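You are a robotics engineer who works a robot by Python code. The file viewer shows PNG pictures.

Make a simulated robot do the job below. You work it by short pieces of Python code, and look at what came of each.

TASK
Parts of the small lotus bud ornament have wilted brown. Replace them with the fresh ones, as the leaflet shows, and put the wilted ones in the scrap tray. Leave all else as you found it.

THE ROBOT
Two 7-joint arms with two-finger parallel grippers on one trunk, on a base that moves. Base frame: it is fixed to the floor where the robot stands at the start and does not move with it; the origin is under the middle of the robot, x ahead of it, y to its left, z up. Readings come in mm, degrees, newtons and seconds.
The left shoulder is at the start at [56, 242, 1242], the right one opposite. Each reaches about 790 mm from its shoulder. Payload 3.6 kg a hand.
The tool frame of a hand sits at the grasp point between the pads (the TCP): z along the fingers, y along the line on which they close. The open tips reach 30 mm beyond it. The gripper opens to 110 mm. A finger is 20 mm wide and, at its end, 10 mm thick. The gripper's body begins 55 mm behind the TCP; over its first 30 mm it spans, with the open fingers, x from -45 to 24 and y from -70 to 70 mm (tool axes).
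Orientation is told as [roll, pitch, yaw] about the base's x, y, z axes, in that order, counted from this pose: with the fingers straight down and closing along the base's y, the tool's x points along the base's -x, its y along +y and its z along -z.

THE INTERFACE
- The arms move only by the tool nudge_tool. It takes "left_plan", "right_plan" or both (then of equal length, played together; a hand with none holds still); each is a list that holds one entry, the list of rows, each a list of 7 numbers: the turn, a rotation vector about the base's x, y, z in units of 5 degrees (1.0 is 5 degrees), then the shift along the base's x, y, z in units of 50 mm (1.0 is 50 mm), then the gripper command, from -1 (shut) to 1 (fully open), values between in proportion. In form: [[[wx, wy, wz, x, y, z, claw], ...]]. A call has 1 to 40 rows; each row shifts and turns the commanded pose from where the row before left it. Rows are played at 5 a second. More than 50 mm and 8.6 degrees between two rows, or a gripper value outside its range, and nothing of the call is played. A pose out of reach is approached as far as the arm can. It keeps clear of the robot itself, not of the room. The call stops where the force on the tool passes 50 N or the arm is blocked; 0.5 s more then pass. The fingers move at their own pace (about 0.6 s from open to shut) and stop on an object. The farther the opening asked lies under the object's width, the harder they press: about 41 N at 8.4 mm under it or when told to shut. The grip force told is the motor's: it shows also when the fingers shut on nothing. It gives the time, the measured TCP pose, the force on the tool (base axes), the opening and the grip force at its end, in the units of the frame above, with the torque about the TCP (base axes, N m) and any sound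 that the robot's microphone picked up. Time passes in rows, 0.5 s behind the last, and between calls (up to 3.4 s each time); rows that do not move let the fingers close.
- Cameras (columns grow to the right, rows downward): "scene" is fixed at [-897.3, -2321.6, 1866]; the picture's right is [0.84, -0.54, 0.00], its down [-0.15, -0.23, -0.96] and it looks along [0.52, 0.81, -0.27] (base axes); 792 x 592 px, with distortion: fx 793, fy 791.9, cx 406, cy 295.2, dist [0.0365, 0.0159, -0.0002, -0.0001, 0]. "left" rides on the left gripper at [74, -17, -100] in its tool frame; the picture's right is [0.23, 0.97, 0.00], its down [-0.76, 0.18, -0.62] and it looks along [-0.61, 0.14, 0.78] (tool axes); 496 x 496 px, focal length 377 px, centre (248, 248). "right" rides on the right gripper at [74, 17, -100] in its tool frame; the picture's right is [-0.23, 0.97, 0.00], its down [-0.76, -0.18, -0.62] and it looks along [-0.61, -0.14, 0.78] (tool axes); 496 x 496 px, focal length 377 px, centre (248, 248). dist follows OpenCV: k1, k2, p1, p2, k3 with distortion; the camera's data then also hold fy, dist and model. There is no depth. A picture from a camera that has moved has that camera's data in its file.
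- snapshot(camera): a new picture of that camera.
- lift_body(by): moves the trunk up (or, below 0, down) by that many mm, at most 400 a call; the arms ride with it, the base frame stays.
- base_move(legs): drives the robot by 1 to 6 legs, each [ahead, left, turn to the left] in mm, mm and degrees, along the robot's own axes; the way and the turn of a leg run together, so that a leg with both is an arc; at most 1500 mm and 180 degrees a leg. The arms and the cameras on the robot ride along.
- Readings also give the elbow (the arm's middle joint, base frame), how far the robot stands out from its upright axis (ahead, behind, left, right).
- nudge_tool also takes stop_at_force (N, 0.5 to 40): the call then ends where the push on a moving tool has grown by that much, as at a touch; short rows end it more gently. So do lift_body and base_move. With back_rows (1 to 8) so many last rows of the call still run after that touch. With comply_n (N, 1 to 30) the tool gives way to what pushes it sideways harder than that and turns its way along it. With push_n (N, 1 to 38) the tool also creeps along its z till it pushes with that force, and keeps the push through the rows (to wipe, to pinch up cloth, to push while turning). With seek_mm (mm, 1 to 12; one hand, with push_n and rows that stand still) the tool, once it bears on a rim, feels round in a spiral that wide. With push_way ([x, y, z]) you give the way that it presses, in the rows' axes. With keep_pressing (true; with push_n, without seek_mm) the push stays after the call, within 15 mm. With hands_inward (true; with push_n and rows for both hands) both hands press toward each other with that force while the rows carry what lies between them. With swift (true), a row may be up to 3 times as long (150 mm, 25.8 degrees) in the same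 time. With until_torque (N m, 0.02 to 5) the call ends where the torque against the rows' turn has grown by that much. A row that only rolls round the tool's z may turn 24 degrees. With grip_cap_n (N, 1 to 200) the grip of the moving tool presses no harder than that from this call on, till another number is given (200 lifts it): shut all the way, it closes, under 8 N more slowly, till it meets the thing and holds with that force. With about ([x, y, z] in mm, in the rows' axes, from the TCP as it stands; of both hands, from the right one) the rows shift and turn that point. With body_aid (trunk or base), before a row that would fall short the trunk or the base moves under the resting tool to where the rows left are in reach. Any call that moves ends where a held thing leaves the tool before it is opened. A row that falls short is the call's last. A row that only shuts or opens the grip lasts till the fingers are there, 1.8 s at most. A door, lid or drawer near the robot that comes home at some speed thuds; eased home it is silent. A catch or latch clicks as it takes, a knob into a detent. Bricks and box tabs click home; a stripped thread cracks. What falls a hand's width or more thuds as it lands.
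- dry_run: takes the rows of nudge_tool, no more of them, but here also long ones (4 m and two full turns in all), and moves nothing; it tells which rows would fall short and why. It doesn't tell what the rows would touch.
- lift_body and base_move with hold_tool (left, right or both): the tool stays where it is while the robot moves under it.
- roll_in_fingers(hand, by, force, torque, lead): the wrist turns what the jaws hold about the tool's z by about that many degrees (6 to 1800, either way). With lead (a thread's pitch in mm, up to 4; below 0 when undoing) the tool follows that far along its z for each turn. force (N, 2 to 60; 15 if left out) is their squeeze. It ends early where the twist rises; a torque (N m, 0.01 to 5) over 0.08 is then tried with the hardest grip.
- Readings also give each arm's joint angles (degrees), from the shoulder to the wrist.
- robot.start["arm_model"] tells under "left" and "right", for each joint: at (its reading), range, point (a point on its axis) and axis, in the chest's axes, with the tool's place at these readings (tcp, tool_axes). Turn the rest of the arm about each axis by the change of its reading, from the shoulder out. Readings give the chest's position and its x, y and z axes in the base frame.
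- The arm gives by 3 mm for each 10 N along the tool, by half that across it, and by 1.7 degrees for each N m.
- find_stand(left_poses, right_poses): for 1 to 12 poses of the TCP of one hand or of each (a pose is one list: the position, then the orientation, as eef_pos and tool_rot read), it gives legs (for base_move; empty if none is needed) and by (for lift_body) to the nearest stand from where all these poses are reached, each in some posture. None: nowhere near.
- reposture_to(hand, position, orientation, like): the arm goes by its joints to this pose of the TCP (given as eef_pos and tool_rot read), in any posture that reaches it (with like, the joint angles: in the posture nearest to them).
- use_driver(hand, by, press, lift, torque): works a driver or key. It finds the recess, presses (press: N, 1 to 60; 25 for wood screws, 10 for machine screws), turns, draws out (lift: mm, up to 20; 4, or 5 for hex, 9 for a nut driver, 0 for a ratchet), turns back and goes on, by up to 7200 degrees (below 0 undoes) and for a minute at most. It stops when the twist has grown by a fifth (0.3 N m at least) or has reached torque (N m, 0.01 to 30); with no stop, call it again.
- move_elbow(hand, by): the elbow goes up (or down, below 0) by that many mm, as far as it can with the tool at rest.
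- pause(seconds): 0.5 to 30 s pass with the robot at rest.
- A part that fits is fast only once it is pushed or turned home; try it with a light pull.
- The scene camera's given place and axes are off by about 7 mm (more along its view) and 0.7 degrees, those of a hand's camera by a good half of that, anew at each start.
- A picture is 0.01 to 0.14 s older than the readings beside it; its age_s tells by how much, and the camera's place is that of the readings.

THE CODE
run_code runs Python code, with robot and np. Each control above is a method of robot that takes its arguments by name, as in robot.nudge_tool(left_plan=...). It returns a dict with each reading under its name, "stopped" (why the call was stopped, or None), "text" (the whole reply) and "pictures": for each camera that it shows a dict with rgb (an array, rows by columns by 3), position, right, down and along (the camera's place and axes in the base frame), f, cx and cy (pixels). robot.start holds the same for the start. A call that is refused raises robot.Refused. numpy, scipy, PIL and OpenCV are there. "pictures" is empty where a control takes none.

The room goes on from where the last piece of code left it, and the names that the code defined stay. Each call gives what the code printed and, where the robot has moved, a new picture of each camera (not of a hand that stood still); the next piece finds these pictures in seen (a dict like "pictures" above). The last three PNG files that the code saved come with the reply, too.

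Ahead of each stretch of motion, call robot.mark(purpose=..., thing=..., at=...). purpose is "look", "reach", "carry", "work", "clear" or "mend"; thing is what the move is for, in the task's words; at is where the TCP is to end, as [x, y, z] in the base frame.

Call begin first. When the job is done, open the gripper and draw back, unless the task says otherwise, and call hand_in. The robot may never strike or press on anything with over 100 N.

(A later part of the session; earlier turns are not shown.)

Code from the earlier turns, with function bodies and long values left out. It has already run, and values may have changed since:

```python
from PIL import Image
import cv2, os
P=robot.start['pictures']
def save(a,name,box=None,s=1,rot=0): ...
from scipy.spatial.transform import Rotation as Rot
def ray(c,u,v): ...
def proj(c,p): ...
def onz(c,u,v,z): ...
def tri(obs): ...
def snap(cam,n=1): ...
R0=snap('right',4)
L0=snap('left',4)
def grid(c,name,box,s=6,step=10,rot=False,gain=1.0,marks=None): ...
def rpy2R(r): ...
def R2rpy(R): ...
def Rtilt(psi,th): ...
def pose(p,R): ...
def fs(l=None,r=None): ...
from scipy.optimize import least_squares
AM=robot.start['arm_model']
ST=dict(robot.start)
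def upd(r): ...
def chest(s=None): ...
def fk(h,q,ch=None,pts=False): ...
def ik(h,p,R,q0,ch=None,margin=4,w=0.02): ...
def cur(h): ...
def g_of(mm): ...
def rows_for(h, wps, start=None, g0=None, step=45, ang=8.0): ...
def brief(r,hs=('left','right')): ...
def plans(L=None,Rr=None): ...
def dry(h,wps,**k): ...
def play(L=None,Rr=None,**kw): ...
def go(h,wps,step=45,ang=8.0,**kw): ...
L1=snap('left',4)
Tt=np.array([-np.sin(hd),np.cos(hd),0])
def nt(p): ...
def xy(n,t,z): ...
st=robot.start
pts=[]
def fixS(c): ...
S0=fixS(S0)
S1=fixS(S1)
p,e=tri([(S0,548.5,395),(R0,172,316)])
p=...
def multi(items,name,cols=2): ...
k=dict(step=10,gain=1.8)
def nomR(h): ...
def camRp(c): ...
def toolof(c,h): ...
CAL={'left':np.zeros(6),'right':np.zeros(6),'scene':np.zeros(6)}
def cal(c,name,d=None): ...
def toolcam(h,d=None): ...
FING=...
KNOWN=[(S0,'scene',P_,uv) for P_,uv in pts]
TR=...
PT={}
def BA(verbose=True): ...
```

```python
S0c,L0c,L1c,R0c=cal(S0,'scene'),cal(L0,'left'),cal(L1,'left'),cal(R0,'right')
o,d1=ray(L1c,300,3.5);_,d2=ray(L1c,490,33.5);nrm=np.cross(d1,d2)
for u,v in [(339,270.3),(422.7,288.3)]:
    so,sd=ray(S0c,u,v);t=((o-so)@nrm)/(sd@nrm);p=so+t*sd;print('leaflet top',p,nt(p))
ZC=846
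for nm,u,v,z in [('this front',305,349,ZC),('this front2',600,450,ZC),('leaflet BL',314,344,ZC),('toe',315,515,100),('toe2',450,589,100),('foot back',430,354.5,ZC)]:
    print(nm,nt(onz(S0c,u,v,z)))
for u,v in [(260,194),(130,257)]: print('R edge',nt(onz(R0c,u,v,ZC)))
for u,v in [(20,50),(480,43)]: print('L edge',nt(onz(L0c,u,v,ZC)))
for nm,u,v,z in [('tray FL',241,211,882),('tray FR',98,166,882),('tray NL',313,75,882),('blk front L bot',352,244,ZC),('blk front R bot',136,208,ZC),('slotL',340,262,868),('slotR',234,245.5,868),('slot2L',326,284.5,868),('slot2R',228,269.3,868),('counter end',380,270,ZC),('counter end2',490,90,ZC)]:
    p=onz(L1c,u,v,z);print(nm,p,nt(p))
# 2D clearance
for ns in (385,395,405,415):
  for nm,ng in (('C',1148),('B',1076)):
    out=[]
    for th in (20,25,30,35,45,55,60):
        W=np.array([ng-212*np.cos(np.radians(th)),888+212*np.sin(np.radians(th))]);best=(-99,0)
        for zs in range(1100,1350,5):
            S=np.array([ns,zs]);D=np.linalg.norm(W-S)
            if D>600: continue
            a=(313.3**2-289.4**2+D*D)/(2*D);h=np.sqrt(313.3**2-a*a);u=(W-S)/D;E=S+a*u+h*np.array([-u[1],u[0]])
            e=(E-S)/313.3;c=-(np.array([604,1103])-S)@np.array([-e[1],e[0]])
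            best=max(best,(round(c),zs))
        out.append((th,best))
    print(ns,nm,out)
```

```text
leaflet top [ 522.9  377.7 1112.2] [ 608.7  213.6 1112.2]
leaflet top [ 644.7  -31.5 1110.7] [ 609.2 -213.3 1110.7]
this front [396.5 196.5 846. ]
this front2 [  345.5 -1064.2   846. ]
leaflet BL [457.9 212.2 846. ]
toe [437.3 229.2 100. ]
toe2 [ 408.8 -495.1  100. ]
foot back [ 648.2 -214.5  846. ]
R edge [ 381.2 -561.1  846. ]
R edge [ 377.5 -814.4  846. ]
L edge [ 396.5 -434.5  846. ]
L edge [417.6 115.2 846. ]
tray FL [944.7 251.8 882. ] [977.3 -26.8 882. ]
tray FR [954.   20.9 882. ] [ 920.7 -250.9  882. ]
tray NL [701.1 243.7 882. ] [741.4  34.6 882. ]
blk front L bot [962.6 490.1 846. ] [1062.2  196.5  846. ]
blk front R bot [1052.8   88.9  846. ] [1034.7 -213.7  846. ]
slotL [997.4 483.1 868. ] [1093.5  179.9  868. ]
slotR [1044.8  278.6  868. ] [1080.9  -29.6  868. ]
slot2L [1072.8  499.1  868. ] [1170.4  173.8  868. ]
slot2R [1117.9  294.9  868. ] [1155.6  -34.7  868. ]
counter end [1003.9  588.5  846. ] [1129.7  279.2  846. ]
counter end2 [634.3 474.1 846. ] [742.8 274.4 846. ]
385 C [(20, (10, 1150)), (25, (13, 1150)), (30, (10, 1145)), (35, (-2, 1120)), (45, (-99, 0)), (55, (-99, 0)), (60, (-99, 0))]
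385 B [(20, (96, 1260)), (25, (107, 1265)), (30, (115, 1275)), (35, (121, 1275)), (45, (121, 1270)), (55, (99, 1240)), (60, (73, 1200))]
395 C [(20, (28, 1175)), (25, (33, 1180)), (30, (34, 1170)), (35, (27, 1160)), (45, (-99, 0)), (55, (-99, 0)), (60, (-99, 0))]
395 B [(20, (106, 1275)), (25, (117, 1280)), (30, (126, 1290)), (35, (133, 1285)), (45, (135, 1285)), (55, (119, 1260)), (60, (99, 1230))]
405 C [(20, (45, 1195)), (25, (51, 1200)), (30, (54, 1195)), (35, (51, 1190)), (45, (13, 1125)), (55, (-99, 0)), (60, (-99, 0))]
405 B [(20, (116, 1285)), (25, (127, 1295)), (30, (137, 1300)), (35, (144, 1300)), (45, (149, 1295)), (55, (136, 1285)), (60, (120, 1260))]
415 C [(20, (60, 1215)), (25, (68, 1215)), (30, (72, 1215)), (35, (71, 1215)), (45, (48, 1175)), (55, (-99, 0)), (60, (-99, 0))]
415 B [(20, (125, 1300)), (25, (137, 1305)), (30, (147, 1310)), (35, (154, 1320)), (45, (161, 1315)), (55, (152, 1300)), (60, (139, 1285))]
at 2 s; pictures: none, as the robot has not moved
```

```python
CH0=(np.array([38.,0,1243.7]),np.array(robot.start['chest axes']).T)
def chest_at(x,y,hdg,dz=0):
    Rz=Rot.from_euler('z',hdg,degrees=True).as_matrix()
    return (np.array([x,y,dz])+Rz@CH0[0],Rz@CH0[1])
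def ik_up(h,p,R,q0,ch,we=0.05,margin=5,edir=(0,0,1)):
    m=AM[h];lo=np.array(m['range'])[:,0]+margin;hi=np.array(m['range'])[:,1]-margin
    lo[3]=m['range'][3][0]+1
    q0=np.clip(q0,lo+.01,hi-.01);edir=np.array(edir,float)
    def f(q):
        a,b,Pj=fk(h,q,ch,True)
        return np.r_[a-p,Rot.from_matrix(b@R.T).as_rotvec()*300,we*(Pj[3]-(Pj[1]+edir*400))]
    s=least_squares(f,q0,bounds=(lo,hi),max_nfev=80)
    return s.x,np.linalg.norm(s.fun[:6]),fk(h,s.x,ch,True)[2]
def sols(h,p,R,ch,N=25,**k):
    rng=np.random.default_rng(0);out=[];rg=np.array(AM[h]['range'])
    for i in range(N):
        q,e,Pj=ik_up(h,np.array(p,float),R,rng.uniform(rg[:,0],rg[:,1]),ch,**k)
        if e<3 and not any(np.abs(q-o[0]).max()<15 for o in out): out.append((q,e,Pj))
    out.sort(key=lambda o:-o[2][3][2])
    return out
c2=xy(140,55,0);CH2=chest_at(c2[0],c2[1],-67.7,-20)
print(nt(fk('left',np.zeros(7),CH2,True)[2][1]))
keys={'leftsock':(xy(525,-378,958),Rtilt(-74.5,45)),'tray':(xy(800,-80,910),Rtilt(0,55)),'B':(xy(1062,45,902),Rtilt(12.8,45)),'A':(xy(1068,160,902),Rtilt(12.8,45)),'front':(xy(412,-488,955),Rtilt(15,30)),'wait':(xy(520,-280,1250),Rtilt(-74.5,45))}
for k_,(p,R) in keys.items():
    print(k_)
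    for q,e,Pj in sols('left',p,R,CH2,N=14,we=0.02)[:4]: print('  ',np.round(q),round(e,1),'E',nt(Pj[3]),'W',nt(Pj[5]))
```

```text
[ 386.5   22.3 1221.9]
leftsock
   [-43. 142.  -2. 125. 154.  42. 138.] 0.1 E [ 599.2 -161.4 1360.5] W [ 527.4 -243.7 1092.5]
   [ 117.   74. -142.  125.   34.  -46.  -86.] 0.1 E [ 689.9  -54.1 1238.5] W [ 527.3 -243.8 1092.4]
   [ 25. -18.  38. 125. 145. 121. -87.] 0.1 E [ 320.  -106.7  944.2] W [ 527.4 -243.8 1092.4]
tray
   [-23. 125. -56. 119.   7. -40.  10.] 0.2 E [ 663.7  -41.7 1353.3] W [ 695.5  -49.  1065.8]
   [ 140.   47.  129.  119.  153.   43. -167.] 0.2 E [ 644.8 -105.2 1345.1] W [ 695.6  -49.  1065.8]
   [-11.  16.  61. 119. 159. 108. -15.] 0.2 E [486.8 104.2 936.6] W [ 695.5  -49.2 1065.7]
   [  26.    3.   82.  119.   27. -110. -167.] 0.1 E [441.  -85.9 933. ] W [ 695.6  -49.1 1065.7]
B
   [-27.  95. -57.  47.  70.   6. -78.] 0.3 E [ 699.2   40.4 1213.6] W [ 927.7   53.7 1036.5]
   [ 82.  69. 142.  48. 108.  31. -79.] 0.6 E [ 691.   -36.4 1177.2] W [ 927.5   53.6 1036.7]
   [ -61.   71.   35.   47. -114.   25.   40.] 0.1 E [ 678.6  121.4 1166.4] W [ 928.    53.6 1036.3]
   [ -61.   71.   35.   47.   79.  -25. -127.] 0.1 E [ 678.6  121.4 1166.4] W [ 928.1   53.7 1036.3]
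A
   [ -59.   80.  -25.   29. -130.  -22.  129.] 0.5 E [ 684.9  102.1 1169.1] W [ 933.4  168.5 1036.5]
   [-59.  80. -25.  29.  39.  22. -62.] 0.5 E [ 684.9  102.1 1169.1] W [ 933.4  168.5 1036.5]
   [127.  99. 142.  29.  49.  23. -66.] 0.5 E [ 686.2   96.4 1168.6] W [ 933.5  168.5 1036.5]
   [-61.  72.  11.  28. -21.  20. -34.] 0.3 E [ 675.7  125.3 1159.4] W [ 934.1  168.7 1036.4]
front
   [ 100.   -4. -142.   59. -135.  118.  103.] 0.2 E [ 381.1 -291.  1220.1] W [ 247.6 -483.5 1050.1]
   [  83.    7. -103.   59.  159.  155.   68.] 0.1 E [ 428.3 -278.7 1145.6] W [ 247.5 -483.6 1050.1]
   [ 52.  -5. -35.  58.  70. 159.  24.] 0.2 E [ 367.  -221.4 1026. ] W [ 247.5 -483.9 1049.9]
   [  47.  -18.   -9.   58.  -21. -132.  -47.] 0.2 E [ 308.1 -202.7 1018.4] W [ 247.5 -483.9 1050. ]
wait
   [ 34. 142. -14. 138. -70.  35.  17.] 0.1 E [ 573.9  131.8 1447.9] W [ 522.3 -145.8 1384.3]
   [ -61.   90.  109.  138. -121.  102.   11.] 0.1 E [ 699.1   33.1 1241.1] W [ 522.3 -145.7 1384.4]
at 2 s; pictures: none, as the robot has not moved
```

```python
from scipy.spatial import cKDTree
tips=np.array([PT['tip-119'],PT['tip151'],PT['tip196']])
def circ(p):
    A=np.c_[2*p[:,:2],np.ones(len(p))];s=np.linalg.lstsq(A,(p[:,:2]**2).sum(1),rcond=None)[0];return s[:2],np.sqrt(s[2]+s[0]**2+s[1]**2)
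cc_,rr=circ(tips);print(cc_,nt(cc_),rr,[np.degrees(np.arctan2(*(t[:2]-cc_)[::-1])) for t in tips])
o,d=ray(S0c,473.3,266);t=((cc_-o[:2])@d[:2])/(d[:2]@d[:2]);print('finial tip',o+t*d)
OC=np.array([646.,-318])
pf=onz(S0c,537,367,856);dd=(pf-S0c['position'])[:2];dd/=np.linalg.norm(dd);POT=pf[:2]+168*dd;print('pot',POT,nt(POT))
for v in(277,260):
    o,d=ray(S0c,536.5,v);t=((POT-o[:2])@d[:2])/(d[:2]@d[:2]);print(o+t*d)
def cyl(c,r,z0,z1,st=10):
    out=[]
    for z in np.arange(z0,z1+1,st):
        a=np.linspace(0,2*np.pi,max(6,int(2*np.pi*r/st)),endpoint=False);out.append(np.c_[c[0]+r*np.cos(a),c[1]+r*np.sin(a),0*a+z])
    for q in np.arange(0,r,st):
        a=np.linspace(0,2*np.pi,max(1,int(2*np.pi*q/st)),endpoint=False);out.append(np.c_[c[0]+q*np.cos(a),c[1]+q*np.sin(a),0*a+z1])
    return np.vstack(out)
def quad(a,b,c,st=10):
    a,b,c=map(np.array,(a,b,c));u=np.linspace(0,1,int(np.linalg.norm(b-a)/st)+2);v=np.linspace(0,1,int(np.linalg.norm(c-a)/st)+2)
    return (a+u[:,None,None]*(b-a)+v[None,:,None]*(c-a)).reshape(-1,3)
OBS={}
def setobs(k,p): OBS[k]=cKDTree(p)
setobs('stack',np.vstack([cyl(OC,70,920,945),cyl(OC,64,965,1025),cyl(OC,56,1035,1105),cyl(OC,37,1100,1150),cyl(OC,15,1150,1195),cyl(OC,5,1195,1250)]))
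setobs('leaflet',np.vstack([quad(xy(456,-215,846),xy(456,215,846),xy(610,-215,1111)),quad(xy(650,-215,846),xy(650,215,846),xy(610,-215,1111))]))
setobs('pot',np.vstack([cyl(POT,170,856,1150),cyl(POT,25,1150,1205),cyl(POT+190*np.array([-.82,-.57]),30,1095,1120)]))
setobs('counter',quad(xy(355,-1200,846),xy(423,275,846),xy(1200,-1200,846),15))
def hand_pts(h,opening=70):
    s=1 if h=='left' else -1;L=[]
    for z in(-60,-72,-85,-98):
        for y in np.linspace(-65,65,9):
            for x in(-40,-20,0,19): L.append((x,y,z,5))
    for z in np.arange(-50,26,8):
        for y in(-1,1):
            for x in(-5,5): L.append((x,y*(opening/2+(5 if z>0 else 9)),z,5 if z>0 else 9))
    L+= [(82,-19*s,-111,21),(55,-12*s,-120,6),(0,0,-118,34),(0,0,-150,32)]
    return np.array(L,float)
def clear(h,q,ch,opening=70):
    p,R,Pj=fk(h,q,ch,True);hp=hand_pts(h,opening)
    parts={'hand':(p+hp[:,:3]@R.T,hp[:,3])}
    f=np.linspace(0,1,14)[:,None]
    parts['upper']=(Pj[1]+f*(Pj[3]-Pj[1]),np.r_[np.linspace(50,40,13),49])
    parts['fore']=(Pj[3]+f*(Pj[5]-Pj[3]),np.r_[np.full(13,40.),46])
    out={}
    for o,T in OBS.items():
        out[o]=min((float((T.query(P_)[0]-r).min()),n) for n,(P_,r) in parts.items())
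    return out
def sim(h,wps,q=None,ch=None,start=None,opening=70,step=45,ang=8,every=False):
    q=np.array(ST[h+'_joint angles'] if q is None else q,float);ch=ch or chest()
    p,R=start or fk(h,q,ch)
    for w in wps:
        rows=rows_for(h,[w],start=(p,R),step=step,ang=ang);worst={};em=0
        for r in rows:
            p=p+np.array(r[3:6])*50;R=Rot.from_rotvec(np.radians(np.array(r[:3])*5)).as_matrix()@R
            q,e=ik(h,p,R,q,ch,margin=1);em=max(em,e)
            for o,v in clear(h,q,ch,opening).items(): worst[o]=min(worst.get(o,(1e9,)),v)
        print(len(rows),'rows q',np.round(q),'err',round(em,1),'E',np.round(nt(fk(h,q,ch,True)[2][3])),{o:(round(v[0]),v[1]) for o,v in worst.items() if v[0]<120})
    return q
for hdg,tc,dz in((15,-110,-50),(30,-140,-50)):
    c1=xy(120,tc,0);CH1=chest_at(c1[0],c1[1],hdg,dz);print('hdg',hdg)
    sim('right',[(xy(525,-680,1060),Rtilt(104.5,55),None),(xy(525,-592,957),None,None),(xy(525,-600,1020),None,None),(xy(420,-600,1130),None,None),(xy(380,-400,1200),Rtilt(80,55),None),(xy(620,-190,1200),None,None),(xy(800,-140,1080),Rtilt(80,45),None),(xy(830,-150,900),Rtilt(80,40),None)],ch=CH1)
```

```text
[ 662.2 -319.7] [ 544.1 -494.6    0. ] 119.63220299934005 [np.float64(-126.79617861377993), np.float64(151.39350034121034), np.float64(-166.39240015805743)]
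finial tip [ 654.8 -314.  1248. ]
pot [1018.  -239.8] [ 908. -519.    0.]
[1008.3 -230.9 1140.3]
[1006.7 -229.5 1203.6]
hdg 15
12 rows q [ -65.   99.   71.   67.  163. -118.  118.] err 29.3 E [ 238. -659. 1208.] {'stack': (15, 'hand')}
4 rows q [-65. 102.  51.  79. 161. -90. 104.] err 17.9 E [ 250. -656. 1203.] {'stack': (21, 'hand'), 'counter': (85, 'hand')}
2 rows q [ -58.  100.   55.   79.  163. -103.  116.] err 0.0 E [ 238. -658. 1211.] {'stack': (30, 'hand'), 'pot': (111, 'hand'), 'counter': (117, 'hand')}
4 rows q [ -65.   79.   88.  104.  163. -121.  143.] err 44.7 E [ 134. -664. 1181.] {'stack': (29, 'hand')}
5 rows q [-65.  72. 103. 138. 160. -92. 171.] err 71.6 E [  94. -656. 1174.] {'stack': (23, 'hand')}
8 rows q [-37. 146.  55. 100. 154. -52. 171.] err 85.6 E [ 365. -513. 1379.] {'stack': (23, 'hand'), 'leaflet': (66, 'hand')}
5 rows q [-65. 146.  65.  86. 135. -34. 160.] err 106.8 E [ 429. -512. 1270.] {'stack': (3, 'fore'), 'leaflet': (15, 'hand'), 'pot': (90, 'hand')}
5 rows q [-65. 146.  45.  92. 163. -12. 119.] err 182.1 E [ 429. -517. 1261.] {'stack': (-11, 'fore'), 'leaflet': (19, 'hand'), 'pot': (79, 'hand')}
hdg 30
14 rows q [ 120.  106. -101.   77.  163. -133.  133.] err 19.2 E [ 253. -673. 1162.] {'stack': (-8, 'hand'), 'pot': (99, 'hand')}
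4 rows q [ 126.  111. -122.   94.  147. -105.  123.] err 0.0 E [ 234. -669. 1133.] {'stack': (21, 'hand'), 'counter': (85, 'hand')}
2 rows q [ 123.  110. -109.   94.  156. -117.  133.] err 0.0 E [ 236. -671. 1147.] {'stack': (30, 'hand'), 'pot': (111, 'hand'), 'counter': (117, 'hand')}
4 rows q [  88.  129.  -75.  115.  163. -110.  131.] err 52.6 E [ 125. -654. 1222.] {'stack': (29, 'hand')}
5 rows q [ 79. 130. -43. 143. 163. -81. 171.] err 52.8 E [ 124. -646. 1267.] {'stack': (12, 'hand')}
8 rows q [-14. 146.  28. 112. 161. -42. 171.] err 33.7 E [ 382. -493. 1433.] {'stack': (51, 'hand'), 'leaflet': (67, 'hand')}
5 rows q [-65. 146.  60.  74. 142. -41. 161.] err 3.1 E [ 523. -449. 1268.] {'stack': (-8, 'upper'), 'leaflet': (41, 'hand'), 'pot': (103, 'hand')}
5 rows q [-65. 146.  37.  86. 163.  -9. 126.] err 93.7 E [ 523. -456. 1258.] {'stack': (-18, 'upper'), 'leaflet': (38, 'hand'), 'pot': (80, 'hand'), 'counter': (87, 'hand')}
at 2 s; pictures: none, as the robot has not moved
```

```python
OC=np.array([652.,-317])
setobs('stack',np.vstack([cyl(OC,70,920,945),cyl(OC,64,965,1025),cyl(OC,56,1035,1105),cyl(OC,37,1100,1150),cyl(OC,15,1150,1195),cyl(OC,5,1195,1250)]))
print(nt(OC))
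def marg(h,q):
    rg=np.array(AM[h]['range']);m=np.minimum(q-rg[:,0],rg[:,1]-q);return m
def ik_mid(h,p,R,q0,ch,w=0.03):
    rg=np.array(AM[h]['range']);lo=rg[:,0]+1;hi=rg[:,1]-1;mid=rg.mean(1);half=(hi-lo)/2
    def f(q):
        a,b=fk(h,q,ch);return np.r_[a-p,Rot.from_matrix(b@R.T).as_rotvec()*300,w*60*((q-mid)/half)**2]
    s=least_squares(f,np.clip(q0,lo+.1,hi-.1),bounds=(lo,hi),max_nfev=60);return s.x,np.linalg.norm(s.fun[:6])
def allsol(h,p,R,ch,N=16,opening=70,top=5):
    rng=np.random.default_rng(1);out=[];rg=np.array(AM[h]['range'])
    for i in range(N):
        q,e=ik_mid(h,np.array(p,float),R,rng.uniform(rg[:,0],rg[:,1]),ch)
        if e<2 and not any(np.abs(q-o).max()<12 for o in out): out.append(q)
    out.sort(key=lambda q:-marg(h,q).min())
    for q in out[:top]:
        print('   ',np.round(q),'m',round(marg(h,q).min()),'E',np.round(nt(fk(h,q,ch,True)[2][3])),{o:(round(v[0]),v[1]) for o,v in clear(h,q,ch,opening).items() if v[0]<100})
    return out
for hdg,tc,dz in((15,-110,-50),(15,-200,-50)):
    c1=xy(115,tc,0);CH1=chest_at(c1[0],c1[1],hdg,dz);print('hdg',hdg,tc)
    for nm,p,R in[('sock55',xy(535,-602,957),Rtilt(104.5,55)),('sock45',xy(535,-602,957),Rtilt(104.5,45)),('tray',xy(780,-140,900),Rtilt(80,40)),('tray2',xy(780,-100,900),Rtilt(30,65))]:
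        print(nm);allsol('right',p,R,CH1)
```

```text
[ 535.1 -489.1    0. ]
hdg 15 -110
sock55
    [  69.   77.  -70.   73.  -91.  103. -130.] m 42 E [ 251. -652. 1155.] {'stack': (28, 'hand'), 'counter': (85, 'hand')}
    [ 105.   12.  117.   73.  -59. -124.   54.] m 30 E [ 461. -453. 1225.] {'stack': (9, 'fore'), 'counter': (85, 'hand')}
    [ -49.  114.   19.   73.  -49.   83. -139.] m 17 E [ 286. -637. 1247.] {'stack': (28, 'hand'), 'counter': (85, 'hand')}
    [  55.   75.  -51.   73.  150. -108.  119.] m 14 E [ 249. -650. 1137.] {'stack': (28, 'hand'), 'counter': (85, 'hand')}
sock45
    [  66.   74.  -69.   65.  -85.  109. -140.] m 32 E [ 260. -648. 1145.] {'stack': (26, 'hand'), 'counter': (87, 'hand')}
    [ 104.   20.  124.   65.  -56. -133.   62.] m 23 E [ 446. -490. 1219.] {'stack': (26, 'fore'), 'counter': (87, 'hand')}
    [ -58.  115.   22.   65.  -41.   93. -152.] m 8 E [ 299. -634. 1232.] {'stack': (26, 'hand'), 'counter': (87, 'hand')}
    [  50.   71.  -44.   65.  160. -116.  118.] m 4 E [ 257. -644. 1120.] {'stack': (26, 'hand'), 'counter': (87, 'hand')}
    [-61. 146. -30.  65.  11. 105. 171.] m 1 E [ 400. -547. 1268.] {'stack': (26, 'hand'), 'counter': (87, 'hand')}
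tray
    [ 75.  10. -80.  42. -82.  48. -67.] m 33 E [ 459. -388. 1086.] {'stack': (21, 'upper'), 'leaflet': (35, 'hand'), 'pot': (99, 'fore'), 'counter': (31, 'hand')}
    [ 67.   7. -54.  42. 101. -59. 143.] m 29 E [ 447. -374. 1054.] {'stack': (37, 'upper'), 'leaflet': (35, 'hand'), 'pot': (99, 'fore'), 'counter': (31, 'hand')}
    [  95.    2. -145.   42. -147.  -37.   98.] m 2 E [ 478. -355. 1165.] {'stack': (59, 'upper'), 'leaflet': (35, 'hand'), 'pot': (99, 'fore'), 'counter': (31, 'hand')}
    [ 95. -22. 145.  42. -57. -65.  90.] m 1 E [ 464. -259. 1166.] {'leaflet': (10, 'fore'), 'pot': (99, 'fore'), 'counter': (31, 'hand')}
    [  95.  -22.  145.   42.   88.   65. -125.] m 1 E [ 464. -259. 1165.] {'leaflet': (10, 'fore'), 'pot': (99, 'fore'), 'counter': (31, 'hand')}
tray2
    [  86.  -12. -101.   27. -117.   64.   12.] m 11 E [ 462. -269. 1134.] {'leaflet': (-34, 'fore'), 'counter': (28, 'hand')}
    [  78.  -12.  -69.   27.   70.  -74. -134.] m 11 E [ 456. -267. 1110.] {'leaflet': (-33, 'fore'), 'counter': (28, 'hand')}
    [ 69. -22. -14.  27. 155.  80. -11.] m 1 E [ 438. -237. 1089.] {'leaflet': (-33, 'fore'), 'counter': (28, 'hand')}
hdg 15 -200
sock55
    [  63.   77.  -64.   92.  -90.   91. -109.] m 52 E [ 246. -743. 1150.] {'stack': (28, 'hand'), 'counter': (85, 'hand')}
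    [ 111.   -1.  123.   92.  -64. -113.   45.] m 22 E [ 471. -468. 1259.] {'stack': (13, 'fore'), 'counter': (85, 'hand')}
    [ -44.  114.   20.   92.  -50.   67. -120.] m 22 E [ 282. -726. 1259.] {'stack': (28, 'hand'), 'counter': (85, 'hand')}
    [ 55.  76. -55.  92. 143. -94. 127.] m 21 E [ 245. -742. 1140.] {'stack': (28, 'hand'), 'counter': (85, 'hand')}
    [-49. 111.  28.  92. 162. -70. 102.] m 2 E [ 273. -733. 1243.] {'stack': (28, 'hand'), 'counter': (85, 'hand')}
sock45
    [  56.   76.  -59.   86.  -81.   93. -118.] m 54 E [ 245. -742. 1139.] {'stack': (26, 'hand'), 'counter': (87, 'hand')}
    [104.   1. 119.  86.  34. 136. 136.] m 24 E [ 476. -483. 1221.] {'stack': (6, 'upper'), 'counter': (87, 'hand')}
    [ 111.    6.  128.   86.  -62. -121.   50.] m 19 E [ 467. -505. 1253.] {'stack': (17, 'upper'), 'counter': (87, 'hand')}
    [ -50.  114.   21.   86.  -39.   73. -133.] m 16 E [ 286. -727. 1247.] {'stack': (26, 'hand'), 'counter': (87, 'hand')}
    [ 45.  74. -44.  86. 152. -97. 122.] m 12 E [ 242. -738. 1121.] {'stack': (26, 'hand'), 'counter': (87, 'hand')}
tray
    [ 76.  -8. -79.  22. -80.  47. -71.] m 15 E [ 458. -380. 1096.] {'stack': (29, 'upper'), 'leaflet': (35, 'hand'), 'pot': (99, 'fore'), 'counter': (31, 'hand')}
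    [ 70. -11. -44.  22.  91. -56. 138.] m 12 E [ 450. -372. 1081.] {'stack': (40, 'upper'), 'leaflet': (35, 'hand'), 'pot': (99, 'fore'), 'counter': (31, 'hand')}
    [ 77. -18.   3.   3.  54. -55. 123.] m 1 E [ 459. -355. 1124.] {'stack': (52, 'upper'), 'leaflet': (36, 'hand'), 'pot': (98, 'fore'), 'counter': (31, 'hand')}
    [ 79. -20.  97.   3. 114.  55. -89.] m 1 E [ 457. -373. 1099.] {'stack': (35, 'upper'), 'leaflet': (36, 'hand'), 'pot': (98, 'fore'), 'counter': (31, 'hand')}
tray2
at 2 s; pictures: none, as the robot has not moved
```

```python
for hdg,nc,tc,dz in((15,110,-720,-50),(15,110,-800,-50),(35,110,-760,-50)):
    c1=xy(nc,tc,0);CH1=chest_at(c1[0],c1[1],hdg,dz);print('hdg',hdg,tc)
    for nm,p,R in[('sock40',xy(535,-602,957),Rtilt(104.5,40)),('sock30',xy(535,-602,955),Rtilt(104.5,30)),('high',xy(500,-700,1200),Rtilt(90,45))]:
        print(nm);allsol('left',p,R,CH1,top=4)
```

```text
hdg 15 -720
sock40
    [ 107.    0. -125.   92.  146. -133.   43.] m 18 E [ 482. -510. 1237.] {'stack': (3, 'upper'), 'counter': (88, 'hand')}
sock30
    [ 107.   -7. -132.   86.  154. -139.   46.] m 10 E [ 477. -548. 1233.] {'stack': (25, 'hand'), 'counter': (89, 'hand')}
high
hdg 15 -800
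sock40
    [ 110.   13. -128.  103.  138. -129.   41.] m 19 E [ 479. -518. 1248.] {'stack': (9, 'upper'), 'counter': (88, 'hand')}
sock30
    [ 110.    5. -135.   99.  144. -134.   44.] m 12 E [ 482. -559. 1246.] {'stack': (25, 'hand'), 'counter': (89, 'hand')}
    [ 23. -22. -17.  99.  27. 156.   1.] m 1 E [ 280. -687.  926.] {'stack': (25, 'hand'), 'counter': (76, 'fore')}
    [  23.  -22.  -17.   99.  -20. -156.  -46.] m 1 E [ 280. -687.  926.] {'stack': (25, 'hand'), 'counter': (76, 'fore')}
high
hdg 35 -760
sock40
    [ 101.  -15. -118.   74.  138. -141.   31.] m 8 E [ 401. -520. 1203.] {'stack': (26, 'hand'), 'counter': (88, 'hand')}
sock30
    [ 100.  -22. -126.   69.  144. -147.   35.] m 1 E [ 398. -554. 1197.] {'stack': (25, 'hand'), 'counter': (89, 'hand')}
high
    [ 144.  -22. -109.   76. -116.  135.   85.] m 1 E [ 315. -587. 1394.] {}
at 2 s; pictures: none, as the robot has not moved
```

```python
MM={h:dict(ax=np.array([np.array(a)/np.linalg.norm(a) for a in AM[h]['axis']]),pt=np.array(AM[h]['point'],float),at=np.array(AM[h]['at']),tcp=np.array(AM[h]['tcp']),ta=np.array(AM[h]['tool_axes']).T,rg=np.array(AM[h]['range'],float)) for h in AM}
def skew(a): return np.array([[0,-a[2],a[1]],[a[2],0,-a[0]],[-a[1],a[0],0]])
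for h in MM: MM[h]['K']=np.array([skew(a) for a in MM[h]['ax']]);MM[h]['K2']=MM[h]['K']@MM[h]['K']
def fkb(h,Q,ch):
    m=MM[h];Q=np.atleast_2d(Q);N=len(Q);A=np.radians(Q-m['at']);R=np.tile(ch[1],(N,1,1));t=np.tile(ch[0],(N,1));Pj=np.zeros((N,7,3));Ax=np.zeros((N,7,3))
    for i in range(7):
        Pj[:,i]=R@m['pt'][i]+t;Ax[:,i]=R@m['ax'][i]
        Ri=np.eye(3)+np.sin(A[:,i])[:,None,None]*m['K'][i]+(1-np.cos(A[:,i]))[:,None,None]*m['K2'][i]
        R=R@Ri;t=Pj[:,i]-R@m['pt'][i]
    return R@m['tcp']+t,R@m['ta'],Pj,Ax
def fk(h,q,ch=None,pts=False):
    p,R,Pj,_=fkb(h,np.array(q,float),ch or chest());return (p[0],R[0],Pj[0]) if pts else (p[0],R[0])
def ikb(h,p,R,Q,ch,it=40,mg=1):
    m=MM[h];Q=np.array(np.atleast_2d(Q),float)
    for k in range(it+1):
        a,b,Pj,Ax=fkb(h,Q,ch)
        e=np.c_[p-a,Rot.from_matrix(R@b.transpose(0,2,1)).as_rotvec()*300]
        if k==it: break
        J=np.concatenate([np.cross(Ax,a[:,None]-Pj),Ax*300],2).transpose(0,2,1)
        lam=(4+0.3*np.linalg.norm(e,axis=1))**2
        for rep in range(2):
            dq=np.degrees((J.transpose(0,2,1)@np.linalg.solve(J@J.transpose(0,2,1)+lam[:,None,None]*np.eye(6),e[...,None]))[...,0])
            blk=((Q<=m['rg'][:,0]+mg+1e-6)&(dq<0))|((Q>=m['rg'][:,1]-mg-1e-6)&(dq>0))
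            if not blk.any(): break
            J=J*(~blk)[:,None,:]
        Q=np.clip(Q+dq,m['rg'][:,0]+mg,m['rg'][:,1]-mg)
    return Q,np.linalg.norm(e,axis=1),Pj
def ik(h,p,R,q0,ch=None,margin=1):
    Q,e,_=ikb(h,p,R,q0,ch or chest(),it=14,mg=margin);return Q[0],e[0]
def armclear(Pj):
    f=np.linspace(0,1,10)[None,:,None]
    P_=np.concatenate([Pj[:,1:2]+f*(Pj[:,3:4]-Pj[:,1:2]),Pj[:,3:4]+f*(Pj[:,5:6]-Pj[:,3:4])],1);r=np.r_[np.linspace(50,40,9),49,np.full(9,40.),46]
    return np.min([(T.query(P_)[0]-r).min(1) for T in OBS.values()],0)
RNG=np.random.default_rng(0)
def best(h,p,R,ch,N=120,minc=40,show=0,filt=None):
    rg=MM[h]['rg'];Q,e,Pj=ikb(h,np.array(p,float),R,RNG.uniform(rg[:,0],rg[:,1],(N,7)),ch)
    ok=e<1.5
    if filt: ok&=filt(Q)
    if not ok.any(): return None
    Q,Pj=Q[ok],Pj[ok];c=armclear(Pj);mg=np.minimum(Q-rg[:,0],rg[:,1]-Q).min(1);sc=np.minimum(mg,(c-minc)+20)
    o=np.argsort(-sc)
    for i in o[:show]: print('    ',np.round(Q[i]),'m',round(mg[i]),'c',round(c[i]),'E',np.round(nt(Pj[i,3])))
    return Q[o[0]],round(mg[o[0]]),round(c[o[0]])
def stand_sh(h,ns,ts,hdg,dz=0):
    ch=chest_at(0,0,hdg,dz);s=ch[0]+ch[1]@MM[h]['pt'][1];c=xy(ns,ts,0)[:2]-s[:2];return c,chest_at(c[0],c[1],hdg,dz)
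ON,OT=nt(OC)[:2]
def sock(k,th):
    a=np.radians(14.5+{'front':180,'left':90,'right':-90}[k]);return np.r_[OC+112*np.array([np.cos(a),np.sin(a)]),957],Rtilt(np.degrees(a)+180,th)
for hdg in(-67,-50):
  for ts in(60,-20):
    c,ch=stand_sh('left',385 if hdg==-67 else 372,ts,hdg,-20);print('hdg',hdg,'ts',ts,nt(c))
    for k_,th in(('front',45),('front',60),('left',45),('left',60)):
        b=best('left',*sock(k_,th),ch,N=300);print('  ',k_,th,b and (np.round(b[0]),b[1:]))
    for nm,p,th in(('A',xy(1068,160,902),45),('B',xy(1062,45,902),45),('B',xy(1068,45,905),55)):
        b=best('left',p,Rtilt(12.8,th),ch,N=300);print('  ',nm,th,b and (np.round(b[0]),b[1:]))
```

```text
hdg -67 ts 60 [138.2  89.7   0. ]
   front 45 (array([  86.,    9., -100.,   52.,  100., -129.,   -7.]), (32, 118))
   front 60 (array([  84.,   15.,  -88.,   58.,  100., -124.,  -13.]), (38, 90))
   left 45 (array([-48., 129.,  12., 116.,  12., -32., -53.]), (18, 9))
   left 60 (array([ -47.,  131.,   18.,  111., -127.,   27.,   63.]), (16, 38))
   A 45 (array([-40.,  88., -53.,  35.,  60.,  19., -70.]), (26, 41))
   B 45 (array([-24.,  93., -46.,  47., -71.,   5.,  53.]), (42, 62))
   B 55 (array([  53.,   86., -121.,   28.,  -30.,   30.,   -3.]), (26, 37))
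hdg -67 ts -20 [138.2   9.7   0. ]
   front 45 (array([  95.,   19., -114.,   83.,  116., -131.,   15.]), (33, 82))
   front 60 (array([  93.,   27., -104.,   87.,  112., -122.,    5.]), (42, 64))
   left 45 (array([-36., 120.,  -3., 131.,   5., -39., -52.]), (13, 9))
   left 60 (array([-34., 127.,   1., 127.,  42., -29., -82.]), (17, 43))
   A 45 None
   B 45 (array([  23.,   92., -109.,   44., -111.,  -11.,  110.]), (38, 58))
   B 55 (array([   6.,   84.,  -94.,   20., -153.,  -35.,  168.]), (4, 24))
hdg -50 ts 60 [127.3  16.2   0. ]
   front 45 (array([  79.,   -6.,  -87.,   53.,   88., -139.,   -7.]), (17, 115))
   front 60 (array([  81.,    0.,  -85.,   58.,   96., -128.,  -14.]), (23, 91))
   left 45 (array([-56., 142.,  23., 115.,  10., -29., -53.]), (5, 9))
   left 60 (array([  30.,   -6.,    8.,  109.,   58., -136., -158.]), (14, 34))
   A 45 (array([  58.,   75., -142.,   18., -147.,  -24.,  148.]), (5, 9))
   B 45 (array([  77.,   77., -124.,   38.,  103.,  -18., -134.]), (23, 34))
   B 55 None
hdg -50 ts -20 [127.3 -63.8   0. ]
   front 45 (array([  93.,    5., -110.,   84.,  114., -135.,   16.]), (28, 80))
   front 60 (array([  90.,   13., -101.,   87.,  110., -126.,    5.]), (36, 64))
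   left 45 (array([-48., 139.,   8., 129.,  -6., -38., -37.]), (8, 9))
   left 60 (array([-49., 132.,  23., 125.,  54., -32., -98.]), (15, 36))
   A 45 None
   B 45 (array([  72.,   81., -131.,   34.,  -29.,   13.,  -10.]), (16, 34))
   B 55 None
at 2 s; pictures: none, as the robot has not moved
```

```python
def ringp(z,psi=14.5,th=40,c=None):
    R=Rtilt(psi,th);c=OC if c is None else c;return np.r_[c[:2],z]-20*R[:,2],R
WH=PT['whub']
for hdg in(-67,-35,-10,15,40):
  for nc,tc in((100,-750),(100,-900),(100,-1050),(-50,-750),(-50,-900)):
    c=xy(nc,tc,0);ch=chest_at(c[0],c[1],hdg,-40);o=[]
    for h,(p,R) in(('left',sock('right',45)),('left',ringp(950)),('left',ringp(1200)),('left',ringp(885,c=WH)),('right',ringp(950,104.5)),('right',ringp(1200,104.5))):
        b=best(h,p,R,ch,N=150);o.append(b and b[1:])
        if len(o)==1: q=b and np.round(b[0])
    print(hdg,nc,tc,o,q)
```

```text
-67 100 -750 [None, (1, 1), None, None, None, None] None
-67 100 -900 [(10, 145), (14, 32), (9, 124), None, None, None] [ -10.  111. -122.  134.    4.  -37.   87.]
-67 100 -1050 [(37, 145), None, None, (16, 132), None, None] [108.  97.  98. 107. 124.  45. -69.]
-67 -50 -750 [(24, 145), (25, 44), (6, 134), None, None, None] [126.  45. 108. 120.   1.   8.  92.]
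-67 -50 -900 [(35, 145), (33, 58), (14, 134), (4, 132), None, None] [105.  66. 105. 109.  94.  24. -14.]
-35 100 -750 [(1, 40), None, None, None, None, None] [  13.  -16.   36.  143.   -5. -163.  -56.]
-35 100 -900 [None, (17, 59), (13, 117), None, None, None] None
-35 100 -1050 [(15, 145), (27, 59), (4, 134), None, None, None] [-46. 131. -77. 129.   9. -31.  76.]
-35 -50 -750 [(28, 68), (8, 59), (10, 126), (10, 33), None, None] [ -28.  119.   -8.  113. -122.  102.  139.]
-35 -50 -900 [(29, 94), (33, 53), (34, 134), None, None, None] [  72.  111.  -96.  115.  103. -122.   11.]
-10 100 -750 [(1, 21), None, None, (15, 47), None, None] [ 122.   33. -146.  123. -116.  107.  156.]
-10 100 -900 [(10, 35), (8, 59), (9, 122), None, None, None] [  16.  -11.   28.  134.  -10. -144.  -78.]
-10 100 -1050 [(16, 145), (30, 50), (27, 133), None, None, None] [117.   6. 128. 128.   2. -13.  92.]
-10 -50 -750 [(19, 54), (12, 59), (14, 134), (31, 91), None, None] [ 107.   40. -128.   90. -141.  128.  116.]
-10 -50 -900 [(26, 79), (28, 59), (29, 134), (14, 76), None, None] [ 104.   67. -121.  100.  114. -132.   17.]
15 100 -750 [(11, 39), None, (2, 134), (27, 57), (14, 59), (14, 134)] [ 115.    1. -136.   97.  138. -109.   27.]
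15 100 -900 [(22, 45), (12, 59), (14, 134), (10, 87), None, None] [ 106.   36. -125.  111.  123. -131.   32.]
15 100 -1050 [(31, 94), (37, 59), (39, 134), (2, 132), None, None] [  96.   64. -112.  111.  102. -133.    9.]
15 -50 -750 [(23, 91), (31, 59), (32, 134), (28, 132), None, None] [  89.    1. -103.   49.  118. -141.   11.]
15 -50 -900 [(24, 103), (41, 59), (42, 134), (35, 132), None, None] [  87.   26.  -96.   68.  106. -140.    4.]
40 100 -750 [(5, 56), (21, 59), (23, 134), (9, 124), (33, 59), (44, 134)] [  88.  -18. -104.   66.  131. -155.   33.]
40 100 -900 [(28, 84), (31, 59), (32, 134), (28, 132), (19, 59), (19, 134)] [  95.    5. -110.   83.  116. -135.   14.]
40 100 -1050 [(27, 123), (54, 59), (56, 134), (20, 132), None, None] [  82.   25.  -90.   83.   92. -137.   -9.]
40 -50 -750 [None, (40, 59), (43, 134), None, (41, 59), (43, 134)] None
40 -50 -900 [None, (39, 59), (53, 134), (24, 132), None, None] None
at 2 s; pictures: none, as the robot has not moved
```

```python
def jpath(h,q0,q1,ch=None,n=12,opening=110):
    ch=ch or chest()
    for f in np.linspace(0,1,n):
        q=np.array(q0)*(1-f)+np.array(q1)*f;p,R,Pj=fk(h,q,ch,True)
        print(round(f,2),'tcp',np.round(p),'z',np.round(R[:,2],2).tolist(),'E',np.round(Pj[3]),{o:(round(v[0]),v[1]) for o,v in clear(h,q,ch,opening).items() if v[0]<120})
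S4=(xy(70,-870,0),35.)
CH4=chest_at(S4[0][0],S4[0][1],S4[1],0)
print('sock');b=best('left',*sock('right',45),CH4,N=400,show=6)
Rz35=Rot.from_euler('z',-35,degrees=True).as_matrix()
pw=xy(500,-660,1320);Rw=Rtilt(95,50)
print('high');b=best('left',pw,Rw,CH4,N=400,show=6)
p0=Rz35@(pw-S4[0]);R0_=Rz35@Rw;print(p0,R2rpy(R0_))
Q,e,_=ikb('left',pw,Rw,[[130,8,-110,70,116,-135,14],[130,8,-110,70,-64,135,-166],[130,8,-110,70,-64,135,150]],CH4);print(np.round(Q),e)
jpath('left',ST['left_joint angles'],Q[0])
```

```text
sock
     [  86.    4. -106.   74.  110. -138.   15.] m 26 c 83 E [ 342. -532. 1183.]
     [  92.    2. -114.   74.  112. -129.   11.] m 25 c 89 E [ 348. -540. 1208.]
     [  93.    1. -116.   74.  113. -126.   10.] m 24 c 92 E [ 350. -543. 1215.]
     [  94.    1. -118.   74.  114. -124.    9.] m 24 c 93 E [ 351. -545. 1220.]
     [  94.    1. -118.   74.  114. -124.    9.] m 24 c 94 E [ 351. -545. 1220.]
     [  85.    4. -104.   74.  110. -141.   15.] m 23 c 82 E [ 340. -531. 1177.]
high
     [ 142.   -0. -110.   76. -128.  141.   67.] m 23 c 288 E [ 267. -579. 1461.]
     [ 142.   -0. -110.   76. -129.  141.   67.] m 23 c 288 E [ 268. -578. 1460.]
     [ 143.   -0. -111.   76. -127.  140.   68.] m 23 c 290 E [ 266. -580. 1463.]
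     [ 142.   -0. -110.   76. -129.  142.   66.] m 22 c 288 E [ 268. -578. 1460.]
     [ 142.   -0. -110.   76. -129.  142.   66.] m 22 c 288 E [ 268. -578. 1460.]
     [ 145.   -1. -114.   76. -120.  135.   70.] m 22 c 297 E [ 259. -588. 1471.]
[ 474.4   62.7 1320. ] [   0.   40. -120.]
[[ 140.    1. -107.   76.  162. -146.    0.]
 [ 169.  -19. -146.  131. -117.   42. -171.]
 [ 148.   -3. -119.   76. -112.  129.   73.]] [  0.  265.4   0. ]
0.0 tcp [ 613.  136. 1262.] z [0.18, 0.03, -0.98] E [ 325.  258. 1401.] {}
0.09 tcp [ 623.   50. 1280.] z [0.29, -0.32, -0.9] E [ 322.  254. 1406.] {}
0.18 tcp [ 626.  -29. 1325.] z [0.36, -0.64, -0.68] E [ 319.  250. 1411.] {}
0.27 tcp [ 629.  -81. 1388.] z [0.44, -0.82, -0.37] E [ 315.  246. 1416.] {}
0.36 tcp [ 640.  -98. 1447.] z [0.57, -0.82, -0.07] E [ 312.  243. 1421.] {}
0.45 tcp [ 658.  -85. 1480.] z [0.75, -0.66, 0.1] E [ 309.  239. 1426.] {}
0.55 tcp [ 673.  -55. 1476.] z [0.91, -0.41, 0.07] E [ 305.  235. 1431.] {}
0.64 tcp [ 670.  -22. 1440.] z [0.98, -0.16, -0.13] E [ 301.  231. 1435.] {}
0.73 tcp [ 640.    6. 1388.] z [0.91, 0.07, -0.41] E [ 298.  227. 1440.] {}
0.82 tcp [ 587.   29. 1344.] z [0.72, 0.26, -0.64] E [ 294.  223. 1444.] {}
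0.91 tcp [ 525.   47. 1320.] z [0.49, 0.42, -0.76] E [ 290.  219. 1448.] {}
1.0 tcp [ 473.   61. 1319.] z [0.32, 0.56, -0.77] E [ 285.  215. 1453.] {}
at 2 s; pictures: none, as the robot has not moved
```

```python
pw=xy(500,-670,1300);Rw=Rtilt(100,48)
Q,e,_=ikb('left',pw,Rw,[[130,1,-107,76,150,-140,0]],CH4);print(np.round(Q),e)
p0=Rz35@(pw-S4[0]);R0_=Rz35@Rw
def repost(h,p,R,q):
    r=upd(robot.reposture_to(hand=h,position=[float(a) for a in p],orientation=[float(a) for a in R2rpy(R)],like=[float(a) for a in q]));brief(r,[h]);return r
def leg_to(c,hdg):
    x,y,h0=ST['robot x, y, heading'];dth=hdg-h0;d=np.array([c[0]-x,c[1]-y]);a=np.radians(-h0-dth/2)
    k=1 if abs(dth)<1e-3 else np.radians(dth/2)/np.sin(np.radians(dth/2))
    v=k*np.array([[np.cos(a),-np.sin(a)],[np.sin(a),np.cos(a)]])@d;return [float(v[0]),float(v[1]),float(dth)]
def drive(legs,**k):
    r=upd(robot.base_move(legs=legs,**k));brief(r);b=r['robot x, y, heading'];print('base',b,'nt',nt(b[:2]),r['stands out'],r['chest position']);return r
robot.mark(purpose='reach',thing='wilted leaf on the right of the ornament',at=[float(a) for a in pw])
r=repost('left',p0,R0_,Q[0])
print(leg_to(S4[0],S4[1]))
```

```text
[[ 145.   -6. -118.   75.  163. -134.   -5.]] [0.]
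t 7.8 stopped None
left [472.4, 52.8, 1300.4] [-0.2, 42.0, -115.4] F [-0.1, -0.2, 0.0] T [0.01, -0.02, -0.04] open 110.1 grip 0.1 q [ 145.   -6. -119.   75.  163. -134.   -6.] elb [267.3, 184.5, 1466.4]
[56.26852738391202, -884.2259636898915, 35.0]
at 8 s; pictures: scene, left
```

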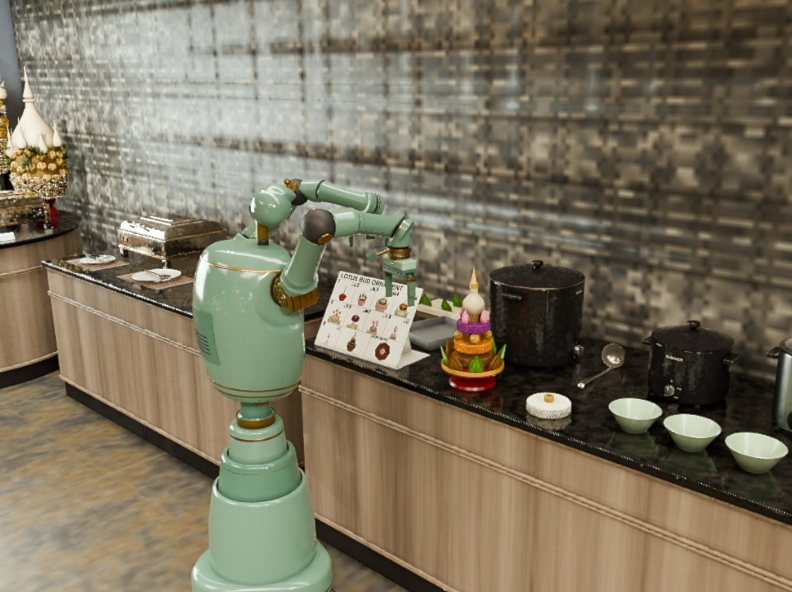

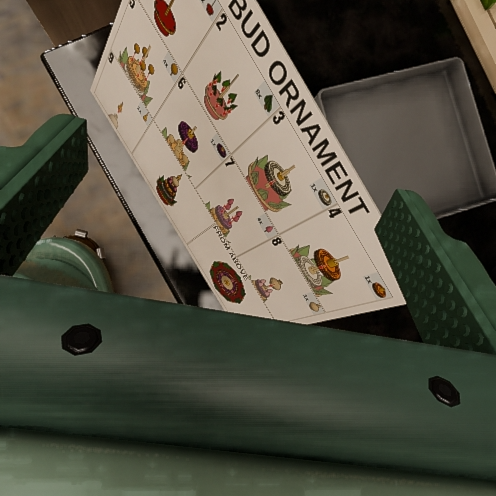

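```python
L2=snap('left',8);L2c=cal(L2,'left')
def ortho(c,o,ex,ey,W,H,s,name,gain=1.5):
    u,v=np.meshgrid(np.arange(int(W*s))/s,np.arange(int(H*s))/s)
    Pw=np.array(o)+u[...,None]*np.array(ex)+v[...,None]*np.array(ey)
    uv=proj(c,Pw.reshape(-1,3)).reshape(*u.shape,2).astype(np.float32)
    im=cv2.remap(c['rgb'],uv[...,0],uv[...,1],cv2.INTER_CUBIC)
    im=(255*(im/255.)**(1/gain)).astype(np.uint8)
    if name: Image.fromarray(im).save(name)
    return im
TL=xy(609,213,1111);ey=xy(456,213,846)-TL;ey/=np.linalg.norm(ey)
ortho(L2c,TL,-Tt,ey,440,310,3,'leaf.png')
grid(L2,'l1.png',(0,0,220,320),4,step=20,gain=1.6)
grid(L2,'l2.png',(280,0,496,330),4,step=20,gain=1.6)
```

```text
at 8 s; pictures: leaf.png, l1.png, l2.png
```

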